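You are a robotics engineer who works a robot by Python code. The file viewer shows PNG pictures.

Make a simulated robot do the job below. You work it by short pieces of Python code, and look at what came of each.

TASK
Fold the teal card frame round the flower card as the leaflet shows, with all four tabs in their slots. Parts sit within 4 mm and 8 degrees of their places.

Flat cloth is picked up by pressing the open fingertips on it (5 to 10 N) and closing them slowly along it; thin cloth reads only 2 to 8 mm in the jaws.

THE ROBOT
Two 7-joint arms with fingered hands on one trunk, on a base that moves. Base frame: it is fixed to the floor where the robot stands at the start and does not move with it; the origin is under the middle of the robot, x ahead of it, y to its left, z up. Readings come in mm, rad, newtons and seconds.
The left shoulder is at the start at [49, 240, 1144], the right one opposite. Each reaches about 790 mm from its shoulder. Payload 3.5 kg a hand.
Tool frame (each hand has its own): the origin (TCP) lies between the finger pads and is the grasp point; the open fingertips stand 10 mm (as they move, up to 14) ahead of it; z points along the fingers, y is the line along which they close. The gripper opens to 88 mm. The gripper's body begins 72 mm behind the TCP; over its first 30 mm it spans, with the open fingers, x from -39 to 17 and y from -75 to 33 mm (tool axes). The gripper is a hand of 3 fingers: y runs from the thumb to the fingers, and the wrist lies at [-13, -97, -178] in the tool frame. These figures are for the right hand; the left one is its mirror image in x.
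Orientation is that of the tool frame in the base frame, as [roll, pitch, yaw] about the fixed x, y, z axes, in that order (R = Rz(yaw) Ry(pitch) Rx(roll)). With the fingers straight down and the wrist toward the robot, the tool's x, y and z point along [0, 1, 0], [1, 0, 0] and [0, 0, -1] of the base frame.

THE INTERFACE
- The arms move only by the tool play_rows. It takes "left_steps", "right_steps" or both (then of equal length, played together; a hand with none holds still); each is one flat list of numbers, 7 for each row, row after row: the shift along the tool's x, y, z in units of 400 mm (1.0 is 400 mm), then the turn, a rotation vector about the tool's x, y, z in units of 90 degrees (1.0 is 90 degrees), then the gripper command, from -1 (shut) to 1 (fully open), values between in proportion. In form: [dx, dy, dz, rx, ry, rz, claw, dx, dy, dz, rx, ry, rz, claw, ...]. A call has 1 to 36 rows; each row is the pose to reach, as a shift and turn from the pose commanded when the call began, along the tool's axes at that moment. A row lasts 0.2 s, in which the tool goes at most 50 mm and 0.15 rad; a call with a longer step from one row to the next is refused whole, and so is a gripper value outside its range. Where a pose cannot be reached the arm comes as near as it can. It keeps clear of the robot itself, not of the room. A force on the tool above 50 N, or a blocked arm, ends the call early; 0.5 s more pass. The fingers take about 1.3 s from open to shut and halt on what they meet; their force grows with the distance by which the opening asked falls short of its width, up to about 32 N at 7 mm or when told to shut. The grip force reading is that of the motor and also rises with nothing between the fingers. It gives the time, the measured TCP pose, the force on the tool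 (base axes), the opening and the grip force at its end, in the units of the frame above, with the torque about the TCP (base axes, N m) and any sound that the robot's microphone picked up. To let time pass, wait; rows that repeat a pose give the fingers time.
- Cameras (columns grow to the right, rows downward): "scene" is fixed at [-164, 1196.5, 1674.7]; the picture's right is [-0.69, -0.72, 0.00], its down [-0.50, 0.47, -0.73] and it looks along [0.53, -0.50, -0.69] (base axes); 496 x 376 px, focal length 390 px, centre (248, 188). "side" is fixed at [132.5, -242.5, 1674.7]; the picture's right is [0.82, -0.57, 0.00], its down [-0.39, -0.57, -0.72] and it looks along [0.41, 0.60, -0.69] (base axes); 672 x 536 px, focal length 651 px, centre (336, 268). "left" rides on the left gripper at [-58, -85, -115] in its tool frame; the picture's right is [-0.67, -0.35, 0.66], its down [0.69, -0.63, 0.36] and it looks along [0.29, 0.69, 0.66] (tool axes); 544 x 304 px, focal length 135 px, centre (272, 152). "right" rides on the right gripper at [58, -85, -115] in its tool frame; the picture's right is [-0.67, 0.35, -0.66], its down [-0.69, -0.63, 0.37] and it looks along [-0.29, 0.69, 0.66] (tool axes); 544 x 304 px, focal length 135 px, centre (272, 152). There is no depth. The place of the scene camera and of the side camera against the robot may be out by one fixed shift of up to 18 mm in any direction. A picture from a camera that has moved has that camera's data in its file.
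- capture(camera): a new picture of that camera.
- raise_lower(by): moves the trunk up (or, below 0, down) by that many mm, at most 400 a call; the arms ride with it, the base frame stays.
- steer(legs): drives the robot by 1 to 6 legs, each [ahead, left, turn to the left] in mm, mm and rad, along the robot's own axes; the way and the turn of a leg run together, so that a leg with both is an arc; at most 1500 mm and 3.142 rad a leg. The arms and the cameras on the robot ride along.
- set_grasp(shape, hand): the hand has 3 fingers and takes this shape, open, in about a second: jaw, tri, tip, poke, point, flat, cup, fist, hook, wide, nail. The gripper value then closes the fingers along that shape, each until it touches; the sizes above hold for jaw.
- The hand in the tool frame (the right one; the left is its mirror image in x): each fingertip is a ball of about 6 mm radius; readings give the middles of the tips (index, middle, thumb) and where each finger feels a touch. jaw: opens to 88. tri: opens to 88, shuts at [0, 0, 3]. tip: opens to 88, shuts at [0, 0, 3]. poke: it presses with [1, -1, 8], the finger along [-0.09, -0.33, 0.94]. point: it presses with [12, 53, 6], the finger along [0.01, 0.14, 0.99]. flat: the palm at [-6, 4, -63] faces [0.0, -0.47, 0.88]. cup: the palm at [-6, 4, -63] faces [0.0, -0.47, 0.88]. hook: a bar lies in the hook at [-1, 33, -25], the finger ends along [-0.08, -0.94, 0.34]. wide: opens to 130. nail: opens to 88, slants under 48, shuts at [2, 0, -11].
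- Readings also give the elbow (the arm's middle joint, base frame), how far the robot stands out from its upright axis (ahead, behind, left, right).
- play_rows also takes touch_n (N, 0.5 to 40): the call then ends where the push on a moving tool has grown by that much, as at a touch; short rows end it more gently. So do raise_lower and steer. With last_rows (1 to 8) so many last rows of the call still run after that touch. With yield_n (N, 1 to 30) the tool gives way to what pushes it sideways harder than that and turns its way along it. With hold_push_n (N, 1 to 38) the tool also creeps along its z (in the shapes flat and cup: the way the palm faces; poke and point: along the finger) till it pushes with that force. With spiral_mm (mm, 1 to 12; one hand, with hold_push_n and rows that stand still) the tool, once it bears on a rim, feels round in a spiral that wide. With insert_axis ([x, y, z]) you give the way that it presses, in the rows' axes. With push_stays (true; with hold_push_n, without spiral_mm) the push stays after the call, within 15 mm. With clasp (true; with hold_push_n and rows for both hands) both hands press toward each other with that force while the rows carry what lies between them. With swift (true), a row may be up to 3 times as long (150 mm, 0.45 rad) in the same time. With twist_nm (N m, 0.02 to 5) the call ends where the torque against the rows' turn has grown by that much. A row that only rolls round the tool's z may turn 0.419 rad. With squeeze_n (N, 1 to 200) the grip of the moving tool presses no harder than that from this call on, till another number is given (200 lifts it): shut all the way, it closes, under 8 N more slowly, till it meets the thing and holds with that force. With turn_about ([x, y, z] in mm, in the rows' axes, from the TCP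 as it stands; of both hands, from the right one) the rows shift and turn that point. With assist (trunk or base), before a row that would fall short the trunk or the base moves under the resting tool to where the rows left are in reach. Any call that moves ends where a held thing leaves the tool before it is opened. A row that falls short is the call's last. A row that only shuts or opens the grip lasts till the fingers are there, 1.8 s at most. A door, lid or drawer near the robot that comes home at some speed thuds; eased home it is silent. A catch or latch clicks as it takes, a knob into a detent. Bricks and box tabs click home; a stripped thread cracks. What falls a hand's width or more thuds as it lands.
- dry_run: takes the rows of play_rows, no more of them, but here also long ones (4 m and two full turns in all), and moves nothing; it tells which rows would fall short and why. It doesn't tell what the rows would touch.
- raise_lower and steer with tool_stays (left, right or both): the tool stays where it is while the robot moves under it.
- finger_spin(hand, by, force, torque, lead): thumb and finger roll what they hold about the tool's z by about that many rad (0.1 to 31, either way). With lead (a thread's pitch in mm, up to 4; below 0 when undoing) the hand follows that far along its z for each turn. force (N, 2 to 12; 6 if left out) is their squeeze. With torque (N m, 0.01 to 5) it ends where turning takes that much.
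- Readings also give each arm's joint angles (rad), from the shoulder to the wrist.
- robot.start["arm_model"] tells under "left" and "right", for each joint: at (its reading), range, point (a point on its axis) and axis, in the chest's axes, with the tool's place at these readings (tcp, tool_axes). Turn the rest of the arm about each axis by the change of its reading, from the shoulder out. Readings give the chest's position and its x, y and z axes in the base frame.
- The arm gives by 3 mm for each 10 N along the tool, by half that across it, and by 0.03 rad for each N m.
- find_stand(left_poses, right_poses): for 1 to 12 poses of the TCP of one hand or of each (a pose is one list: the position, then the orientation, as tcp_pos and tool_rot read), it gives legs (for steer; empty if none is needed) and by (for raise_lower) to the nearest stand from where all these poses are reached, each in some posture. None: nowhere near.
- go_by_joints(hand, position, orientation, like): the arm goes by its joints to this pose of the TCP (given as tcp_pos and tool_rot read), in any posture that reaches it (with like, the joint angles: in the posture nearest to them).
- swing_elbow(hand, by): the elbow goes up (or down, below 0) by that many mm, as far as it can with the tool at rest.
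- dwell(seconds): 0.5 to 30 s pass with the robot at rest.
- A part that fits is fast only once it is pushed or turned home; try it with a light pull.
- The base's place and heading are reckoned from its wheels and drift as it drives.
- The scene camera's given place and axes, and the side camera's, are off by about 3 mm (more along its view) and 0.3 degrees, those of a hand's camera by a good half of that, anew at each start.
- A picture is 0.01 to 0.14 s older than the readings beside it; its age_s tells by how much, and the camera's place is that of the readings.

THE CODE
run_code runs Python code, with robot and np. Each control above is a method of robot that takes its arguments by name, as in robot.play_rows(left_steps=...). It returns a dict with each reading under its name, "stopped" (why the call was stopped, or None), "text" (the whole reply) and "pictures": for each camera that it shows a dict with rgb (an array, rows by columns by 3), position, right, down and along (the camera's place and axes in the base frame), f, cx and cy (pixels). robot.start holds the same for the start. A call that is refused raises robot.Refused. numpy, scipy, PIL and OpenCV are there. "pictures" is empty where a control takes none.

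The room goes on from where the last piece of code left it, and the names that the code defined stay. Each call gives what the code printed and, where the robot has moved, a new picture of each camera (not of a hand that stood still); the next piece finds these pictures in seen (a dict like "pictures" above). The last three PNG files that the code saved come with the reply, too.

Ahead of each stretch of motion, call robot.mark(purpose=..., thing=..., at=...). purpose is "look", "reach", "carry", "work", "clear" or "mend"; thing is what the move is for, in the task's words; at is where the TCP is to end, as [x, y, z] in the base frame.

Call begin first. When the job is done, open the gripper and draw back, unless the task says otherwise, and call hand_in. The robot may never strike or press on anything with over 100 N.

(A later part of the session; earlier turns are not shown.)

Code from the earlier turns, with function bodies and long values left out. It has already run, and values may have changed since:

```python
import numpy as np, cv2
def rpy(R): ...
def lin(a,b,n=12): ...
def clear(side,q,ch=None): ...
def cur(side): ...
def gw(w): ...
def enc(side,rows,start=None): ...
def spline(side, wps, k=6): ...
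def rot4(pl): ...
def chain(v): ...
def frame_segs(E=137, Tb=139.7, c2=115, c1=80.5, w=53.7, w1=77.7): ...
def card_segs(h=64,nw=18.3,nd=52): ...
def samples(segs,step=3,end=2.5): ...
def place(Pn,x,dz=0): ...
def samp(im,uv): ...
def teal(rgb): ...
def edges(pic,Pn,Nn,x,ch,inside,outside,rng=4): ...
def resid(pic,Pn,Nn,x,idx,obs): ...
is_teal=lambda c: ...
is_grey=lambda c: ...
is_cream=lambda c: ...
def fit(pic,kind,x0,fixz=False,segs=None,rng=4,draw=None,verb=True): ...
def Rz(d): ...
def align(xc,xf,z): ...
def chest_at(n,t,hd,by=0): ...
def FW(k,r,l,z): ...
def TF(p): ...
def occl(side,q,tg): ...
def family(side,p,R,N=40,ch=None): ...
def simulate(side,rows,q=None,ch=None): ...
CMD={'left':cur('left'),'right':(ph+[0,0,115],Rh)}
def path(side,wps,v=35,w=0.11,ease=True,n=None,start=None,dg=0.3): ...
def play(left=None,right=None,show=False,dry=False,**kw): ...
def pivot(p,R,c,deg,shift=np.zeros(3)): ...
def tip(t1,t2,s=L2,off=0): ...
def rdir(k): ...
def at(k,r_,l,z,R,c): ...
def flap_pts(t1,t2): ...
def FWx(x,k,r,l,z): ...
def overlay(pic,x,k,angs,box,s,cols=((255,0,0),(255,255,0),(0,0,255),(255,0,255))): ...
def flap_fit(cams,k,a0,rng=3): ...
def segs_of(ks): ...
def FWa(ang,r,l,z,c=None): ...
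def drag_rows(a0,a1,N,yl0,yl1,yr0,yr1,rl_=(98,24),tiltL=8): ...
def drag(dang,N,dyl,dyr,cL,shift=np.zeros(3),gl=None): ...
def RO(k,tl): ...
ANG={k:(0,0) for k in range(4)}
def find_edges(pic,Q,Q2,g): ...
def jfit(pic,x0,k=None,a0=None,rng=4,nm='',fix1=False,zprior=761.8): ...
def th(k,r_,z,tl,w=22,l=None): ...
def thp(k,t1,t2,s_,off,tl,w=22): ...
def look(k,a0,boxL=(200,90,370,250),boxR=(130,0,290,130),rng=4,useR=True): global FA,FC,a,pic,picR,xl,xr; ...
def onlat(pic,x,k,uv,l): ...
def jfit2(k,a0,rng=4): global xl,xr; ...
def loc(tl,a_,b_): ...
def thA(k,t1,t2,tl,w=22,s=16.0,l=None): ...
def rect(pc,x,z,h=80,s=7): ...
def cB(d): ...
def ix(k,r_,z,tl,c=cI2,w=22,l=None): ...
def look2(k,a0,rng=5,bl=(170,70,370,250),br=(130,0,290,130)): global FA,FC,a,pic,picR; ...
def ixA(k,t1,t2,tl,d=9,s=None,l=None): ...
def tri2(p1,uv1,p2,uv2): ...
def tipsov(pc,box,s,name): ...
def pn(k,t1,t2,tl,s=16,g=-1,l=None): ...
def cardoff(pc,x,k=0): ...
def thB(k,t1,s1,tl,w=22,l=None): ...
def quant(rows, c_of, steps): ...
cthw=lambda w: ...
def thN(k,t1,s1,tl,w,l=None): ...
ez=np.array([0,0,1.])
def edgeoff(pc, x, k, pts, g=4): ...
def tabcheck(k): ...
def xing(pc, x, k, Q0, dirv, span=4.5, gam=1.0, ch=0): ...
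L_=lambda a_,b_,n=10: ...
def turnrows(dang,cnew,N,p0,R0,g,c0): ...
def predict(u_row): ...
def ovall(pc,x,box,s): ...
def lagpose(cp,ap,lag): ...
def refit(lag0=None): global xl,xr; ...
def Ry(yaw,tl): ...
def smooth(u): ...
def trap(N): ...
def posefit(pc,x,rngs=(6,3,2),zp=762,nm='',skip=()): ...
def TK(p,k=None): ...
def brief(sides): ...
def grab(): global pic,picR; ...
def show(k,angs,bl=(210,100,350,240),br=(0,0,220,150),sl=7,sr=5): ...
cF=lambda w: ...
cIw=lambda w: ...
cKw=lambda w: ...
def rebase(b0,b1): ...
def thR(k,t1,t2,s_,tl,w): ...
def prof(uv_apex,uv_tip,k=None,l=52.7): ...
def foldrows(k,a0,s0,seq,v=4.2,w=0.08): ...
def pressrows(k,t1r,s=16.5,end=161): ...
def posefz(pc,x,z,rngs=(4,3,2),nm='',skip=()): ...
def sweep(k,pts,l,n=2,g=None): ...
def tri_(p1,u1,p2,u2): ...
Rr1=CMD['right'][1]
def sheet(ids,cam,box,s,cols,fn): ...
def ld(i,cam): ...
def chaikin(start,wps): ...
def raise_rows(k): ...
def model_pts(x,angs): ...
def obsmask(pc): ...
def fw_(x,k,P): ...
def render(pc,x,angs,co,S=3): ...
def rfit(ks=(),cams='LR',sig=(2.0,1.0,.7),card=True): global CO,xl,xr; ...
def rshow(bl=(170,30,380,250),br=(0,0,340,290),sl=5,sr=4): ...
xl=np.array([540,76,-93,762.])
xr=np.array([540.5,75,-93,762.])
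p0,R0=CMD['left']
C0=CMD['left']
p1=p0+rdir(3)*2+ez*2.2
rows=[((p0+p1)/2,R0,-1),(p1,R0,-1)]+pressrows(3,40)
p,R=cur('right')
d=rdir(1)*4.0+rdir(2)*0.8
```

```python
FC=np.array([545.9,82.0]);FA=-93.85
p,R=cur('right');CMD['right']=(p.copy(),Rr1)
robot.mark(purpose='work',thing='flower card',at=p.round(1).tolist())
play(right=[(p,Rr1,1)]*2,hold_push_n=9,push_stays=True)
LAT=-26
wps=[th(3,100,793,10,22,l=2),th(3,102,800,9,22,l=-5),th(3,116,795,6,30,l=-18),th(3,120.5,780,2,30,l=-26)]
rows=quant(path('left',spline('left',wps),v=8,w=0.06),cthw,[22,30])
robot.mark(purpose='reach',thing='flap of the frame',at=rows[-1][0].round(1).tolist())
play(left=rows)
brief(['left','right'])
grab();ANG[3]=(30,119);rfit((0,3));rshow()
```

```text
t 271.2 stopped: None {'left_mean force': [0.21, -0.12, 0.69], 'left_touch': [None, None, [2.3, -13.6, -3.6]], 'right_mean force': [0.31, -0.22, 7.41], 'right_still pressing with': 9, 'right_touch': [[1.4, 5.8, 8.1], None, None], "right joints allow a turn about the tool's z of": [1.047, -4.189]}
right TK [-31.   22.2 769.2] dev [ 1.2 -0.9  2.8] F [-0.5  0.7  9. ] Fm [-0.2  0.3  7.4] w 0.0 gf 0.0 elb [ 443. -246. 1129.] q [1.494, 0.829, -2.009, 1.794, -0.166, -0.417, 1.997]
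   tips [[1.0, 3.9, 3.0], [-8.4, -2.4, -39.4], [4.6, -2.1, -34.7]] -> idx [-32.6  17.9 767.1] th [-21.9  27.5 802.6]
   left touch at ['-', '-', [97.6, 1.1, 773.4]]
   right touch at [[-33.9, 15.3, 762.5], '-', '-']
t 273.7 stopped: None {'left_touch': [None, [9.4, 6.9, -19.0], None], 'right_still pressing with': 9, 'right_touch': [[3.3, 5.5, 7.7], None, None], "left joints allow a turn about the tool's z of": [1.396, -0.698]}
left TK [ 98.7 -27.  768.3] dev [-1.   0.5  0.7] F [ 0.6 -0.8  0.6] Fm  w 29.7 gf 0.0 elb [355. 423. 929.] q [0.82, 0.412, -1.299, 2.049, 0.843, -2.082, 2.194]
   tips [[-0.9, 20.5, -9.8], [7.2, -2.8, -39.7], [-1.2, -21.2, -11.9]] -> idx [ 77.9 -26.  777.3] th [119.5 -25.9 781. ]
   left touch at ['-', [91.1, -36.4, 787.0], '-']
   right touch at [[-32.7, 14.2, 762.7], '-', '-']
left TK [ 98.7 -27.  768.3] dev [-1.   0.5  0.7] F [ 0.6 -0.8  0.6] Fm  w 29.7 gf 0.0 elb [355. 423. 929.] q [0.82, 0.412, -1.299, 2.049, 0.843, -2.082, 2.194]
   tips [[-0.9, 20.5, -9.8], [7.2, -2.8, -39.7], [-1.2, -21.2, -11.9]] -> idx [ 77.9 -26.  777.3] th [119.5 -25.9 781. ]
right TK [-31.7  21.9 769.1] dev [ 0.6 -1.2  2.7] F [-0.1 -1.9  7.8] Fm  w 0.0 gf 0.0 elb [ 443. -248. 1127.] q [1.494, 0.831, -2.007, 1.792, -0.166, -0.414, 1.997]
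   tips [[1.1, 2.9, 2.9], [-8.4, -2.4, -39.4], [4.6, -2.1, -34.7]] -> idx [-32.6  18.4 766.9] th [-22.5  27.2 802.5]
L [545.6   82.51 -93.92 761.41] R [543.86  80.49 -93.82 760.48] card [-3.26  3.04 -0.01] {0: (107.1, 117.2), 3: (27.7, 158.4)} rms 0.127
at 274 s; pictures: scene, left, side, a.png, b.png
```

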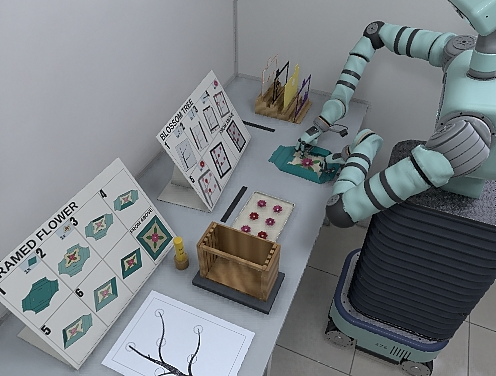

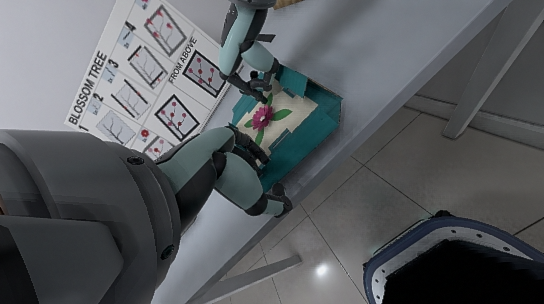

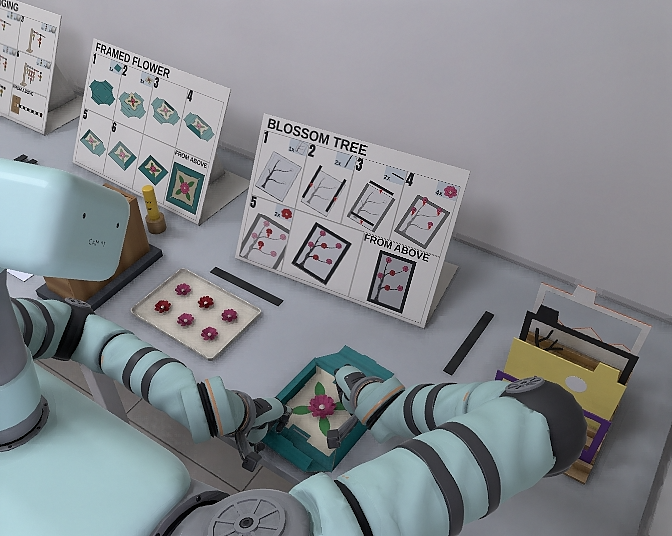

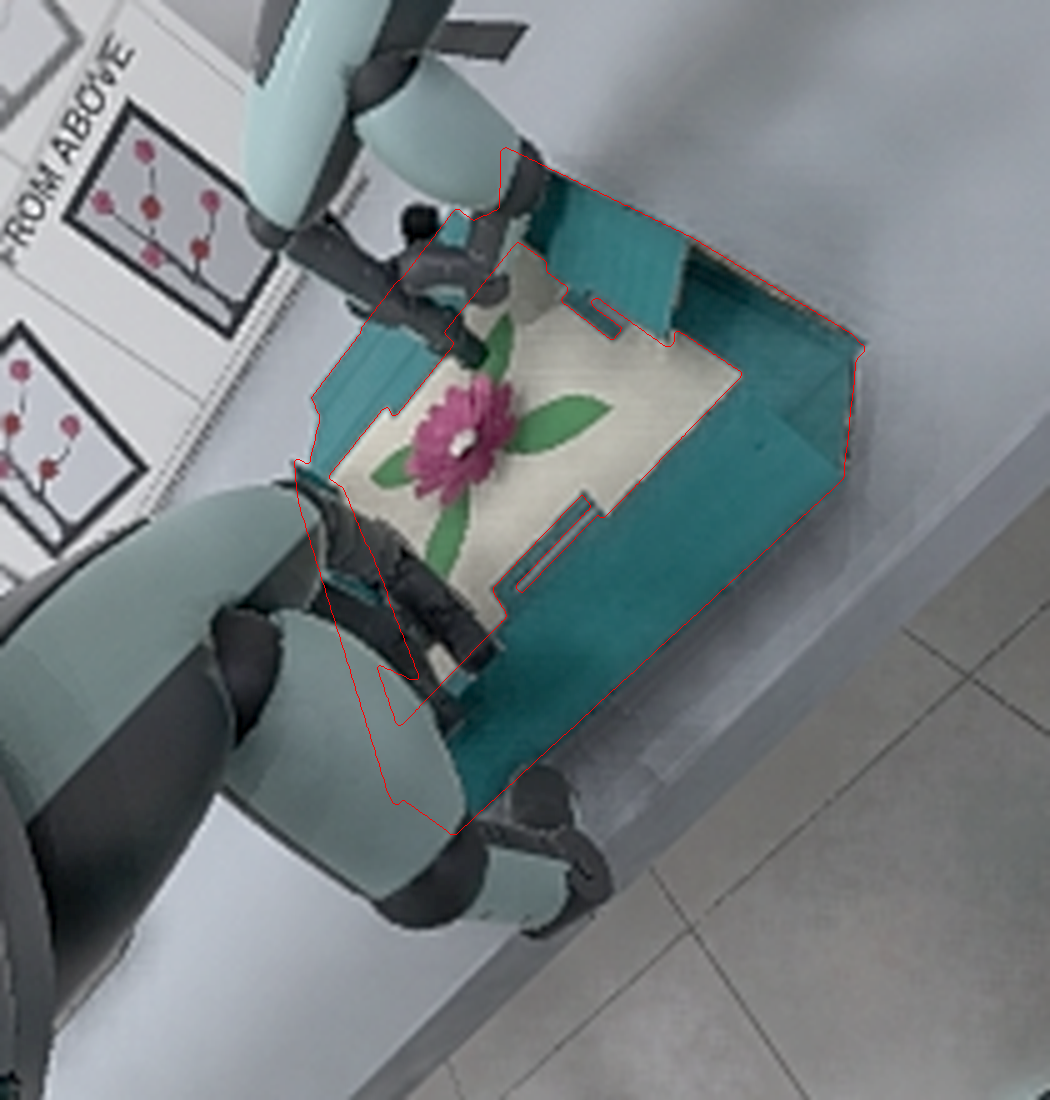

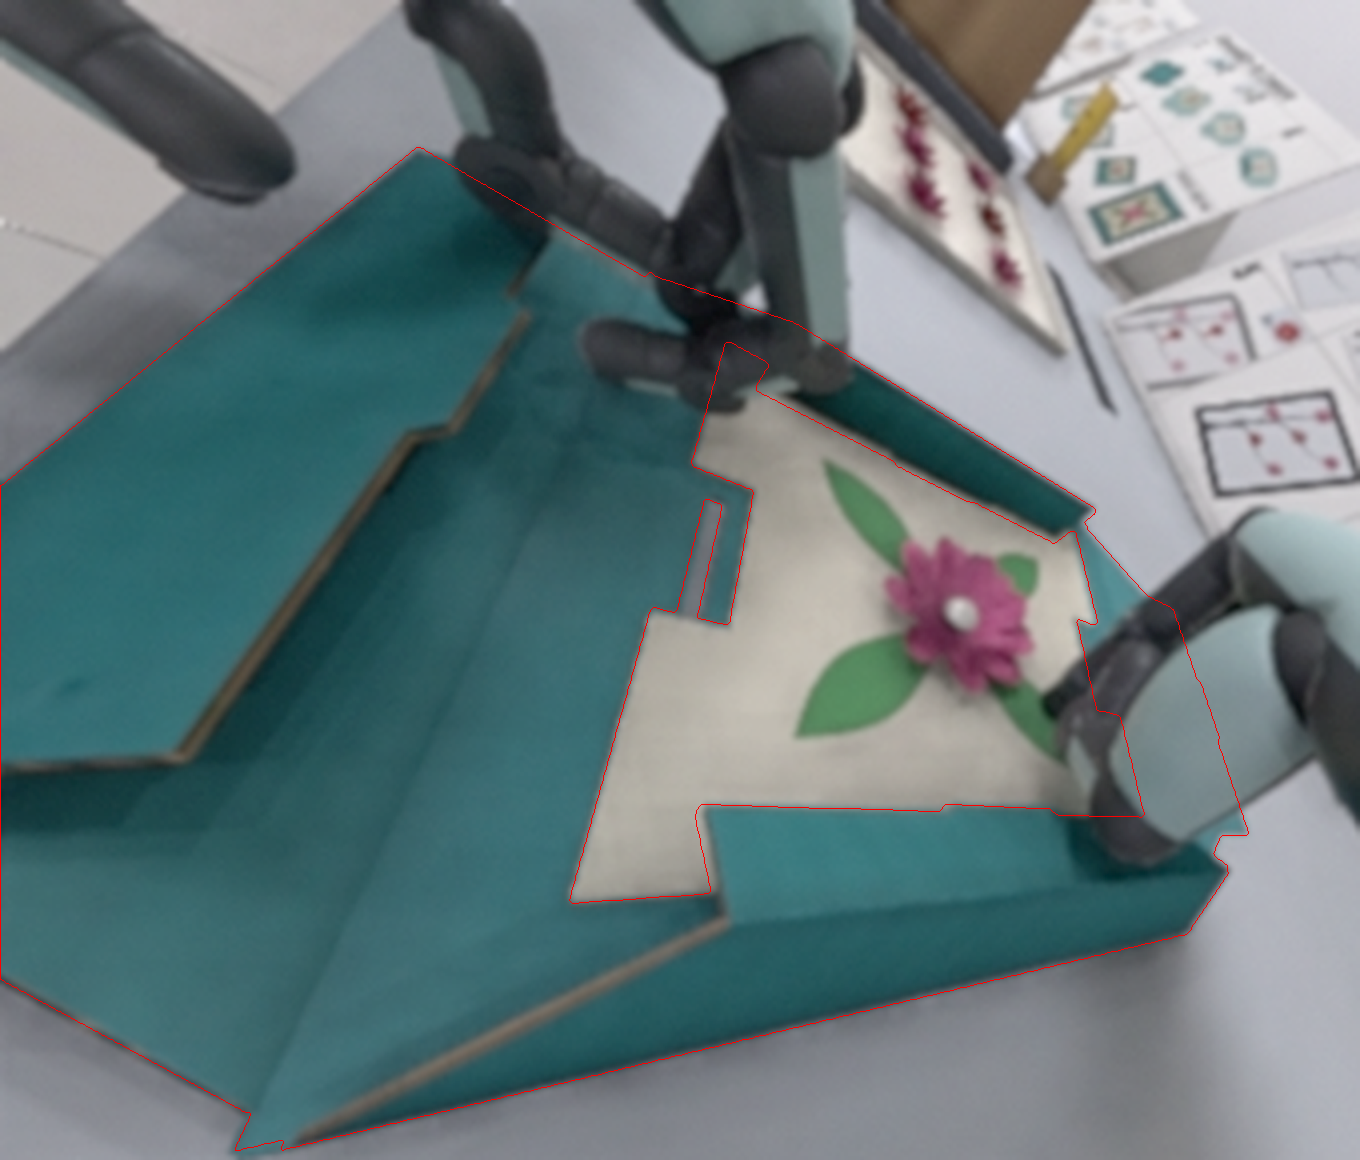

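```python
FC=np.array([545.6,82.0]);FA=-93.9
seq=[(29,32,-1,30),(36,31.2,-2,30),(45,30.5,-3,30),(58,29.3,-3,26),(72,28,-1,26),(86,27,2,22),(100,26,5,22),(112,25.5,7,22),(122,25.5,8,22)]
wps=[th(3,119,774,1.5,30),th(3,114.5,769.3,0.5,30)]+[thB(3,*s_)[0] for s_ in seq]
rows=quant(path('left',wps,v=4.4,w=0.06),cthw,[30,26,22])
robot.mark(purpose='work',thing='flap of the frame',at=rows[-1][0].round(1).tolist())
play(left=rows)
brief(['left','right'])
grab();ANG[3]=(121,119);rfit((0,3));rshow()
```

```text
t 277.1 stopped: None {'left_touch': [None, None, [2.4, -13.5, -3.9]], 'right_still pressing with': 9, 'right_touch': [[2.9, 5.1, 8.6], None, None], "left joints allow a turn about the tool's z of": [3.84, -0.698]}
left TK [ 56.7 -27.1 773.2] dev [-0.2  0.4  1.1] F [ 1.1 -0.5  1.1] Fm  w 22.7 gf 0.0 elb [382. 416. 950.] q [0.916, 0.412, -1.206, 1.902, 0.998, -1.958, 2.047]
   tips [[-2.0, 17.6, -10.9], [7.2, -2.8, -39.7], [-1.1, -17.6, -11.3]] -> idx [ 37.7 -25.  781.5] th [ 72.5 -26.2 786.9]
   left touch at ['-', '-', [69.5, -29.6, 778.9]]
   right touch at [[-33.3, 14.6, 761.8], '-', '-']
left TK [ 56.7 -27.1 773.2] dev [-0.2  0.4  1.1] F [ 1.1 -0.5  1.1] Fm  w 22.7 gf 0.0 elb [382. 416. 950.] q [0.916, 0.412, -1.206, 1.902, 0.998, -1.958, 2.047]
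   tips [[-2.0, 17.6, -10.9], [7.2, -2.8, -39.7], [-1.1, -17.6, -11.3]] -> idx [ 37.7 -25.  781.5] th [ 72.5 -26.2 786.9]
right TK [-32.   21.8 769.1] dev [ 0.6 -1.2  2.7] F [-0.3 -2.5  8.9] Fm  w 0.0 gf 0.1 elb [ 443. -248. 1127.] q [1.494, 0.831, -2.007, 1.792, -0.166, -0.414, 1.997]
   tips [[1.1, 2.9, 2.9], [-8.4, -2.4, -39.4], [4.6, -2.1, -34.7]] -> idx [-32.9  18.4 766.9] th [-22.9  27.2 802.5]
L [546.58  82.99 -93.93 762.48] R [544.3   80.46 -93.85 759.68] card [-3.09  2.65 -0.03] {0: (106.5, 116.3), 3: (119.3, 119.6)} rms 0.131
at 277 s; pictures: scene, left, side, a.png, b.png
```

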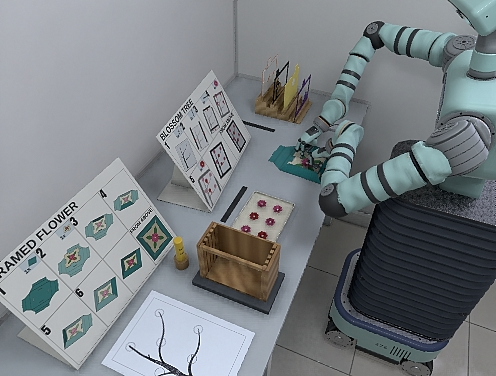

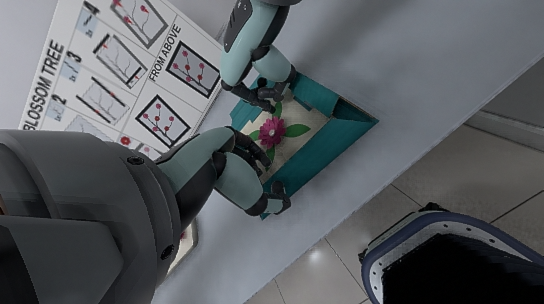

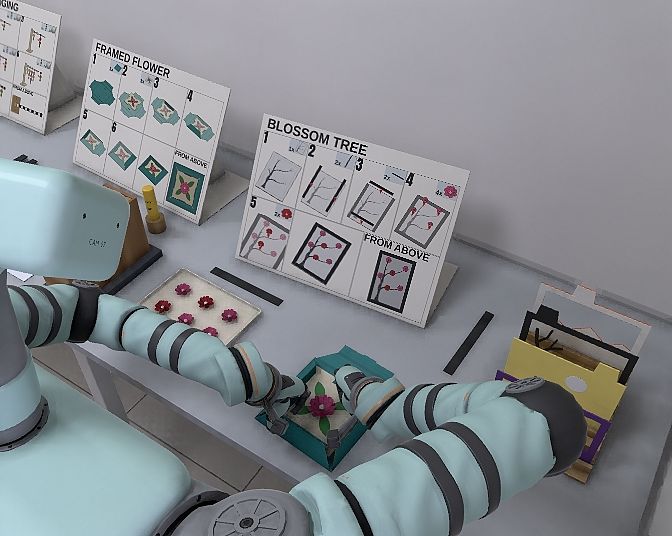

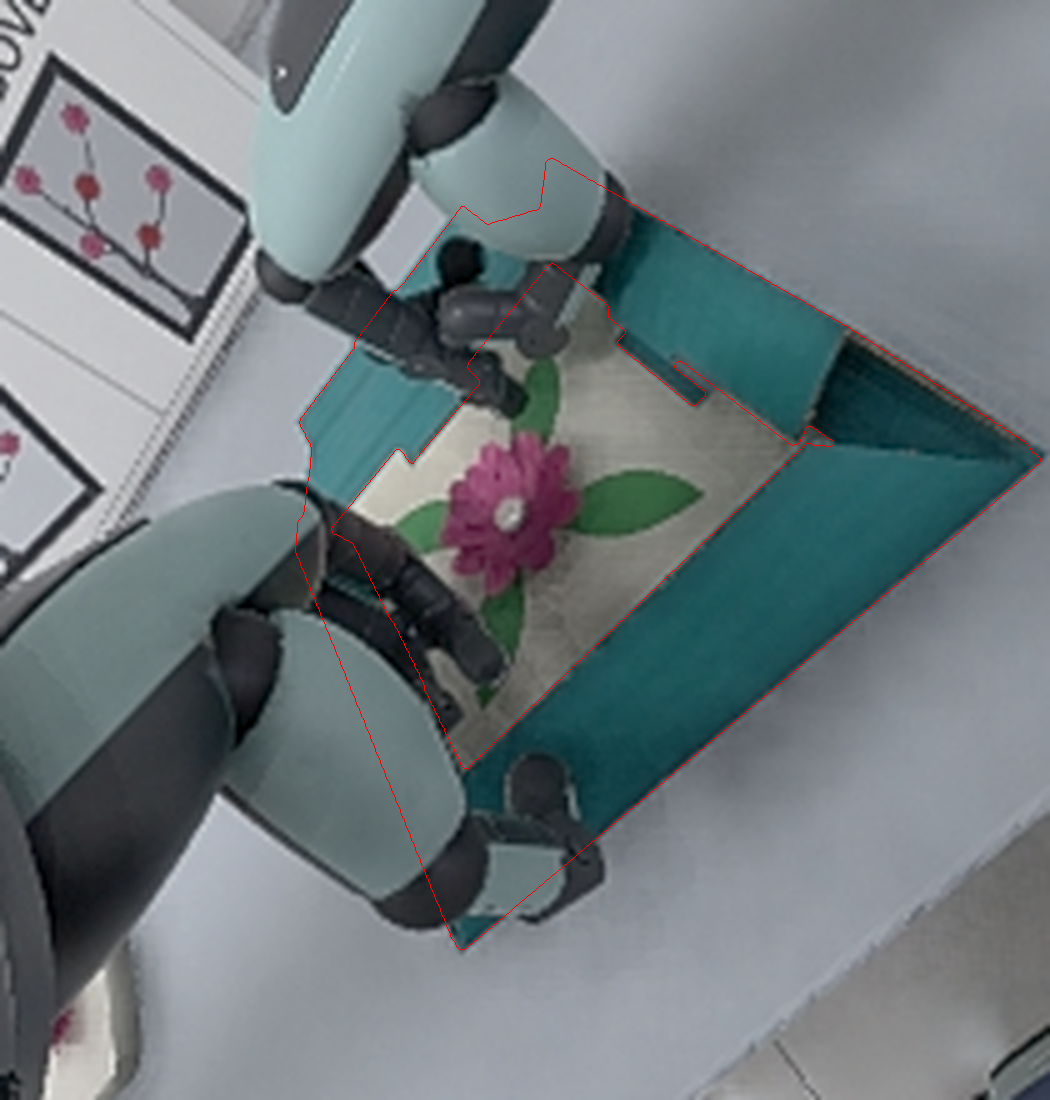

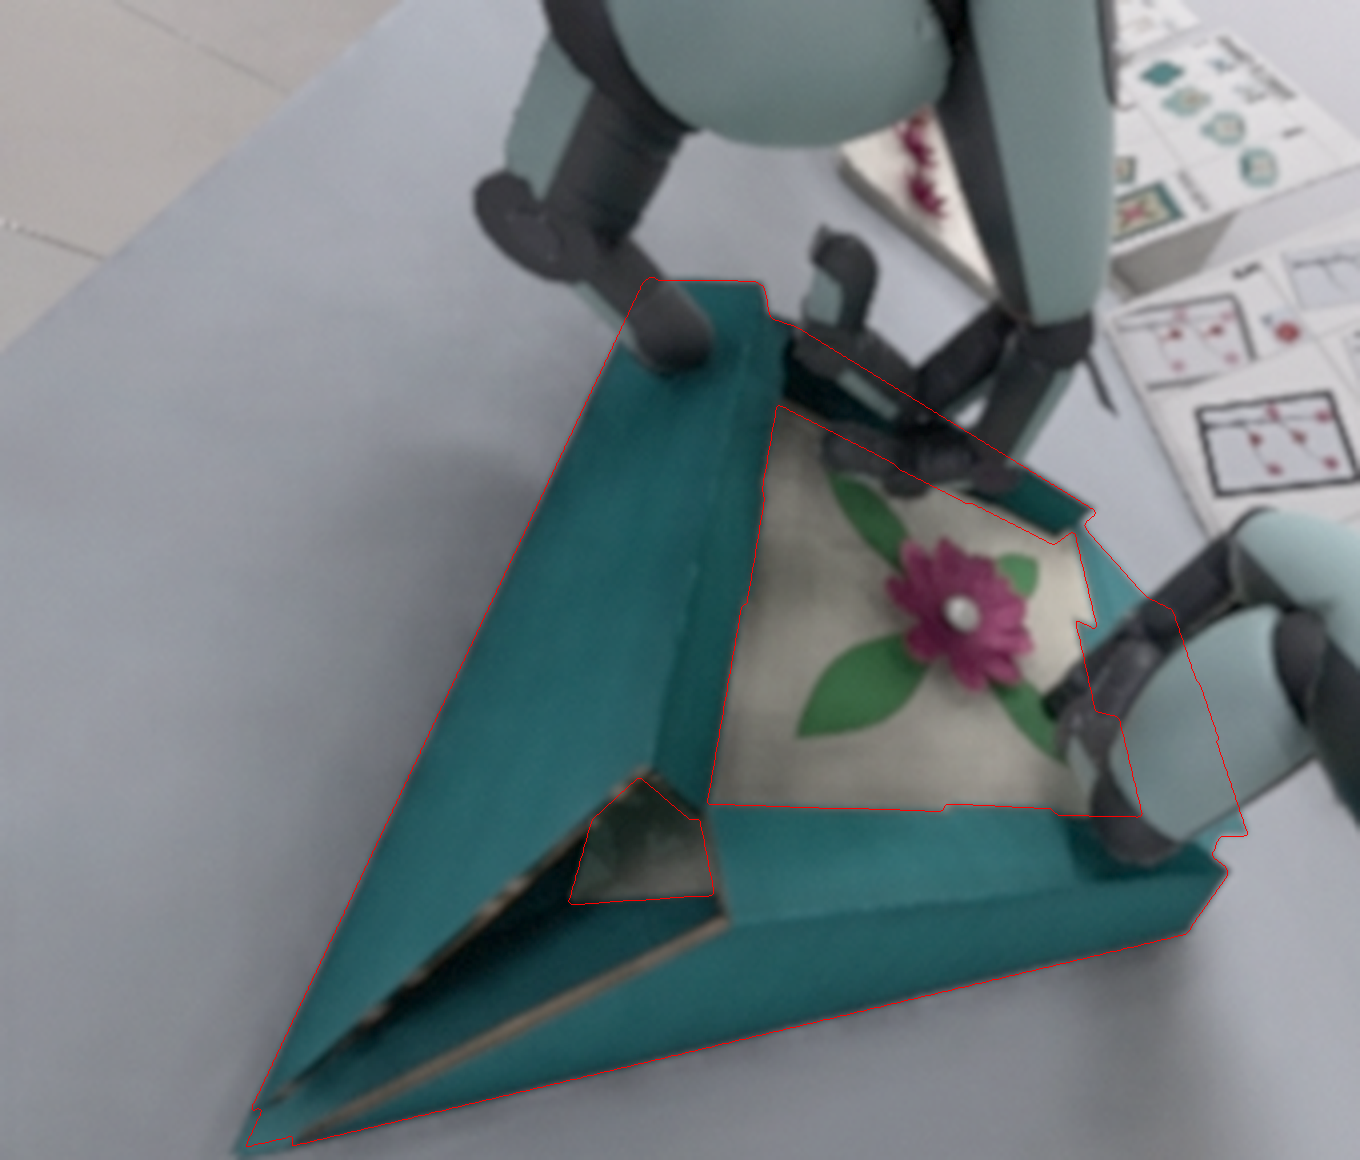

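```python
FC=np.array([545.8,82.0]);FA=-93.9
def insert(k,end=(64.5,763.2)):
    seq=[(124,21,9.5,17.5),(126.5,21.8,11,13.5),(129,22.6,12.5,10.2),(131,23.3,14,10.2)]
    rows=[]
    for s_ in seq: w_=thN(k,*s_)[0];rows+=[w_,w_]
    rows=rows[:-1];C0=CMD['left'];CMD['left']=rows[-1][:2]
    rows+=sweep(k,[(58.7,768.8),(60.8,765.8),(62.8,764.3),end],LAT-1.5,g=gw(10.2));CMD['left']=C0
    return rows+rows[-1:]
rows=insert(3)
robot.mark(purpose='work',thing='tab of the frame',at=rows[-1][0].round(1).tolist())
play(left=rows,squeeze_n=6)
brief(['left','right'])
grab();ANG[3]=(136,137);rfit((0,));rshow()
```

```text
t 280.8 stopped: None {'left_touch': [[0.8, 6.0, -7.1], None, [0.0, -6.9, -6.3]], 'right_still pressing with': 9, 'right_touch': [[3.0, 4.0, 7.5], None, None], "left joints allow a turn about the tool's z of": [3.665, -0.698], 'heard': 'click'}
left TK [ 63.  -26.6 765.2] dev [-1.5  0.9  2. ] F [-0.5  0.2  3.8] Fm  w 11.8 gf 5.7 elb [382. 412. 953.] q [0.927, 0.405, -1.194, 1.855, 1.103, -1.948, 2.018]
   tips [[-2.7, 9.7, -11.6], [6.4, -3.2, -44.0], [-2.0, -12.3, -12.2]] -> idx [ 50.8 -23.9 774.1] th [ 72.  -24.6 780. ]
   left touch at [[55.4, -27.4, 770.6], '-', [68.2, -26.6, 773.0]]
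   right touch at [[-32.3, 15.6, 762.6], '-', '-']
left TK [ 63.  -26.6 765.2] dev [-1.5  0.9  2. ] F [-0.5  0.2  3.8] Fm  w 11.8 gf 5.7 elb [382. 412. 953.] q [0.927, 0.405, -1.194, 1.855, 1.103, -1.948, 2.018]
   tips [[-2.7, 9.7, -11.6], [6.4, -3.2, -44.0], [-2.0, -12.3, -12.2]] -> idx [ 50.8 -23.9 774.1] th [ 72.  -24.6 780. ]
right TK [-31.8  21.9 769.1] dev [ 0.6 -1.2  2.7] F [-0.1 -2.3  8.6] Fm  w 0.0 gf 0.0 elb [ 443. -248. 1127.] q [1.492, 0.829, -2.007, 1.791, -0.168, -0.412, 1.997]
   tips [[1.1, 2.9, 2.9], [-8.4, -2.4, -39.4], [4.6, -2.1, -34.7]] -> idx [-32.7  18.4 766.9] th [-22.7  27.2 802.5]
L [546.02  82.99 -93.89 761.35] R [544.28  80.47 -93.83 760.  ] card [-3.12  1.92 -0.59] {0: (106.9, 116.7)} rms 0.119
at 281 s; pictures: scene, left, side, a.png, b.png
```

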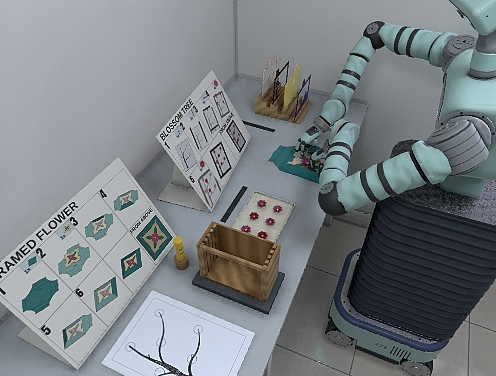

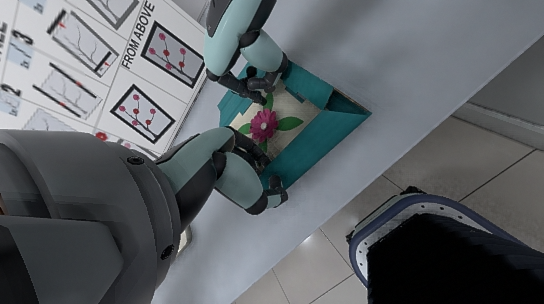

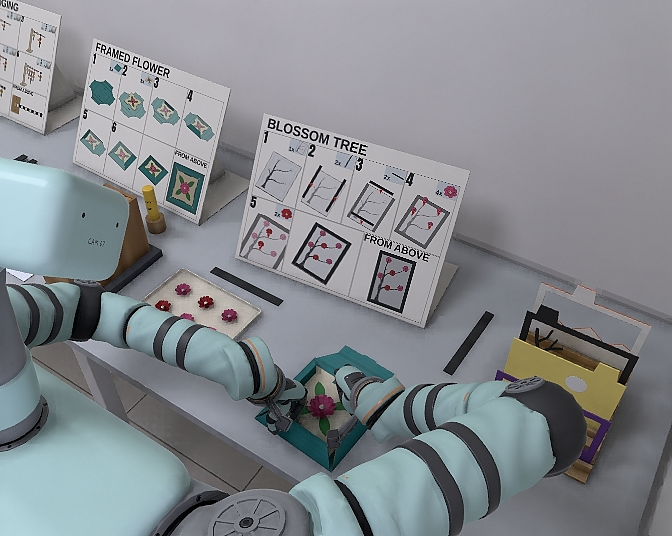

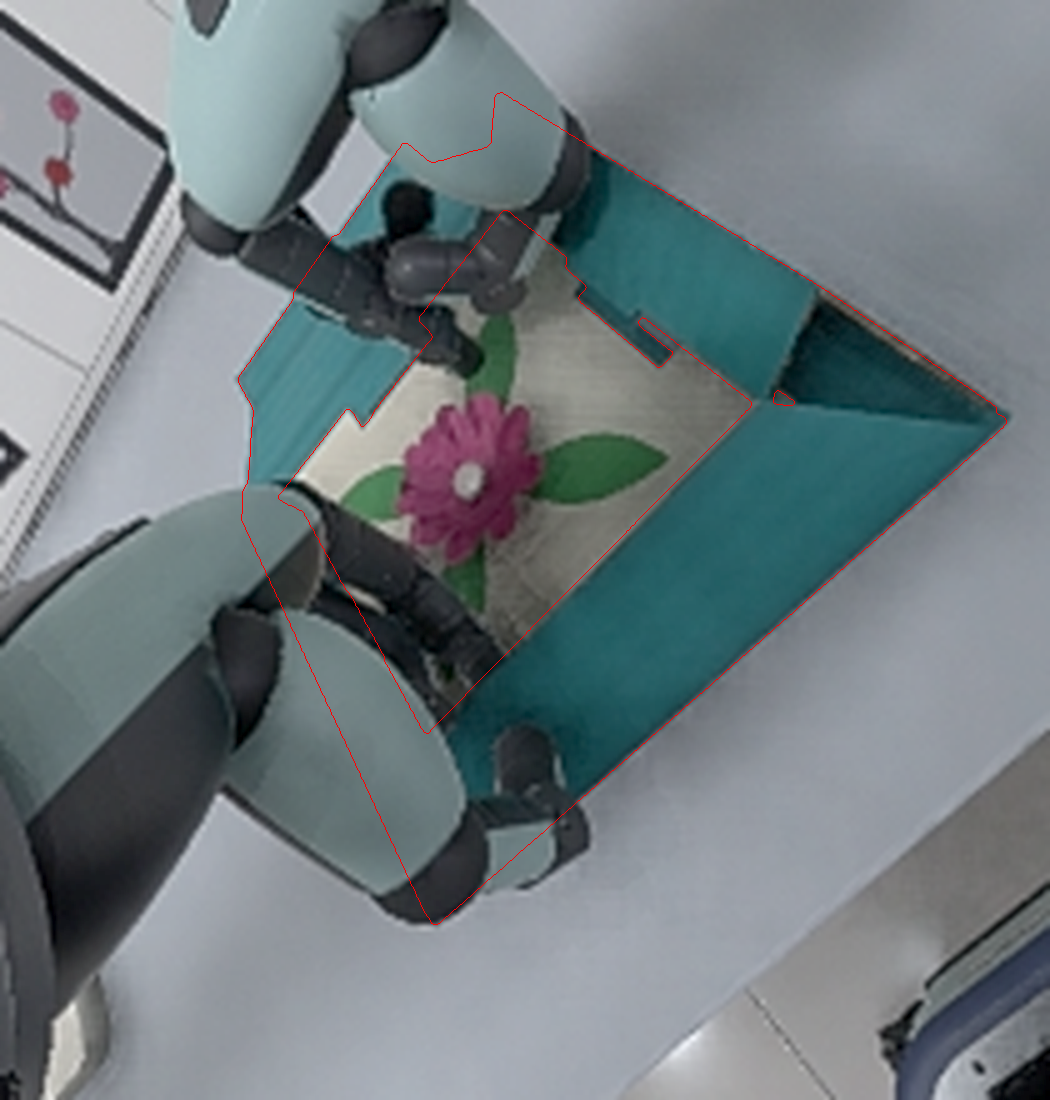

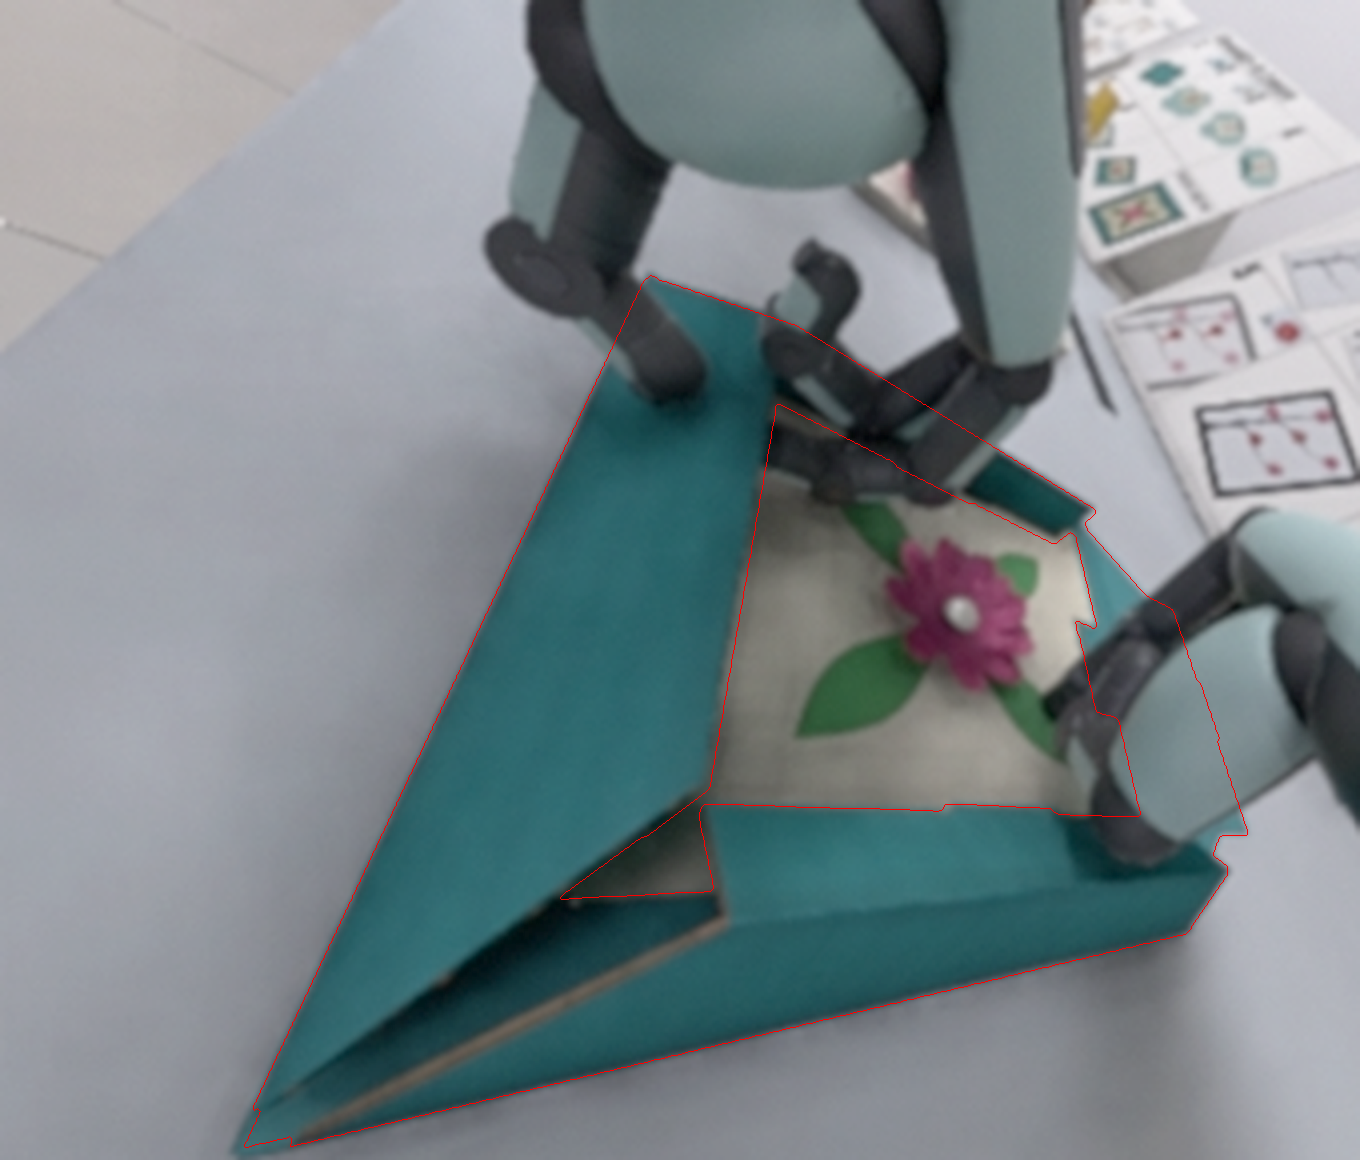

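```python
done=[2,3];CO=np.array([-3.1,2.6,0.])
p,R=cur('right');CMD['right']=(p.copy(),Rr1)
d=rdir(0)*2.6-rdir(1)*2.8
robot.mark(purpose='mend',thing='flower card',at=(p+d).round(1).tolist())
play(right=[(p+d*u,Rr1,1) for u in (.1,.4,.7,1,1)],hold_push_n=4,push_stays=True)
brief(['left','right'])
grab();CO=np.array([-.5,0,0.]);rfit((0,));rshow()
```

```text
t 282.0 stopped: None {'left_touch': [[-0.1, 6.0, -7.1], None, [1.1, -6.7, -6.0]], 'right_still pressing with': 4, 'right_touch': [[2.5, 4.7, 7.8], None, None], "right joints allow a turn about the tool's z of": [0.873, -3.84]}
right TK [-29.   24.6 769.1] dev [0.1 0.4 1.2] F [-0.9 -0.8  3.2] Fm  w 0.0 gf 0.1 elb [ 443. -254. 1129.] q [1.494, 0.838, -2.011, 1.806, -0.162, -0.422, 1.993]
   tips [[1.1, 2.9, 2.9], [-8.4, -2.4, -39.4], [4.6, -2.1, -34.7]] -> idx [-30.   21.1 766.9] th [-20.   29.9 802.6]
   left touch at [[55.4, -26.3, 770.6], '-', [68.0, -27.6, 772.6]]
   right touch at [[-30.4, 18.0, 762.5], '-', '-']
left TK [ 62.9 -26.5 765.2] dev [-1.6  1.   2. ] F [ 0.5 -0.7  3.3] Fm  w 11.2 gf 5.4 elb [384. 413. 955.] q [0.927, 0.405, -1.194, 1.857, 1.103, -1.95, 2.019]
   tips [[-2.7, 9.7, -11.6], [6.8, -2.9, -47.8], [-2.0, -12.3, -12.2]] -> idx [ 50.7 -23.7 774.1] th [ 71.9 -24.5 780. ]
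right TK [-29.   24.6 769.1] dev [0.1 0.4 1.2] F [-0.9 -0.8  3.2] Fm  w 0.0 gf 0.1 elb [ 443. -254. 1129.] q [1.494, 0.838, -2.011, 1.806, -0.162, -0.422, 1.993]
   tips [[1.1, 2.9, 2.9], [-8.4, -2.4, -39.4], [4.6, -2.1, -34.7]] -> idx [-30.   21.1 766.9] th [-20.   29.9 802.6]
L [546.04  82.97 -93.88 761.37] R [545.83  81.49 -93.85 760.12] card [-2.53  1.09 -0.39] {0: (106.9, 116.7)} rms 0.106
at 282 s; pictures: scene, right, side, a.png, b.png
```

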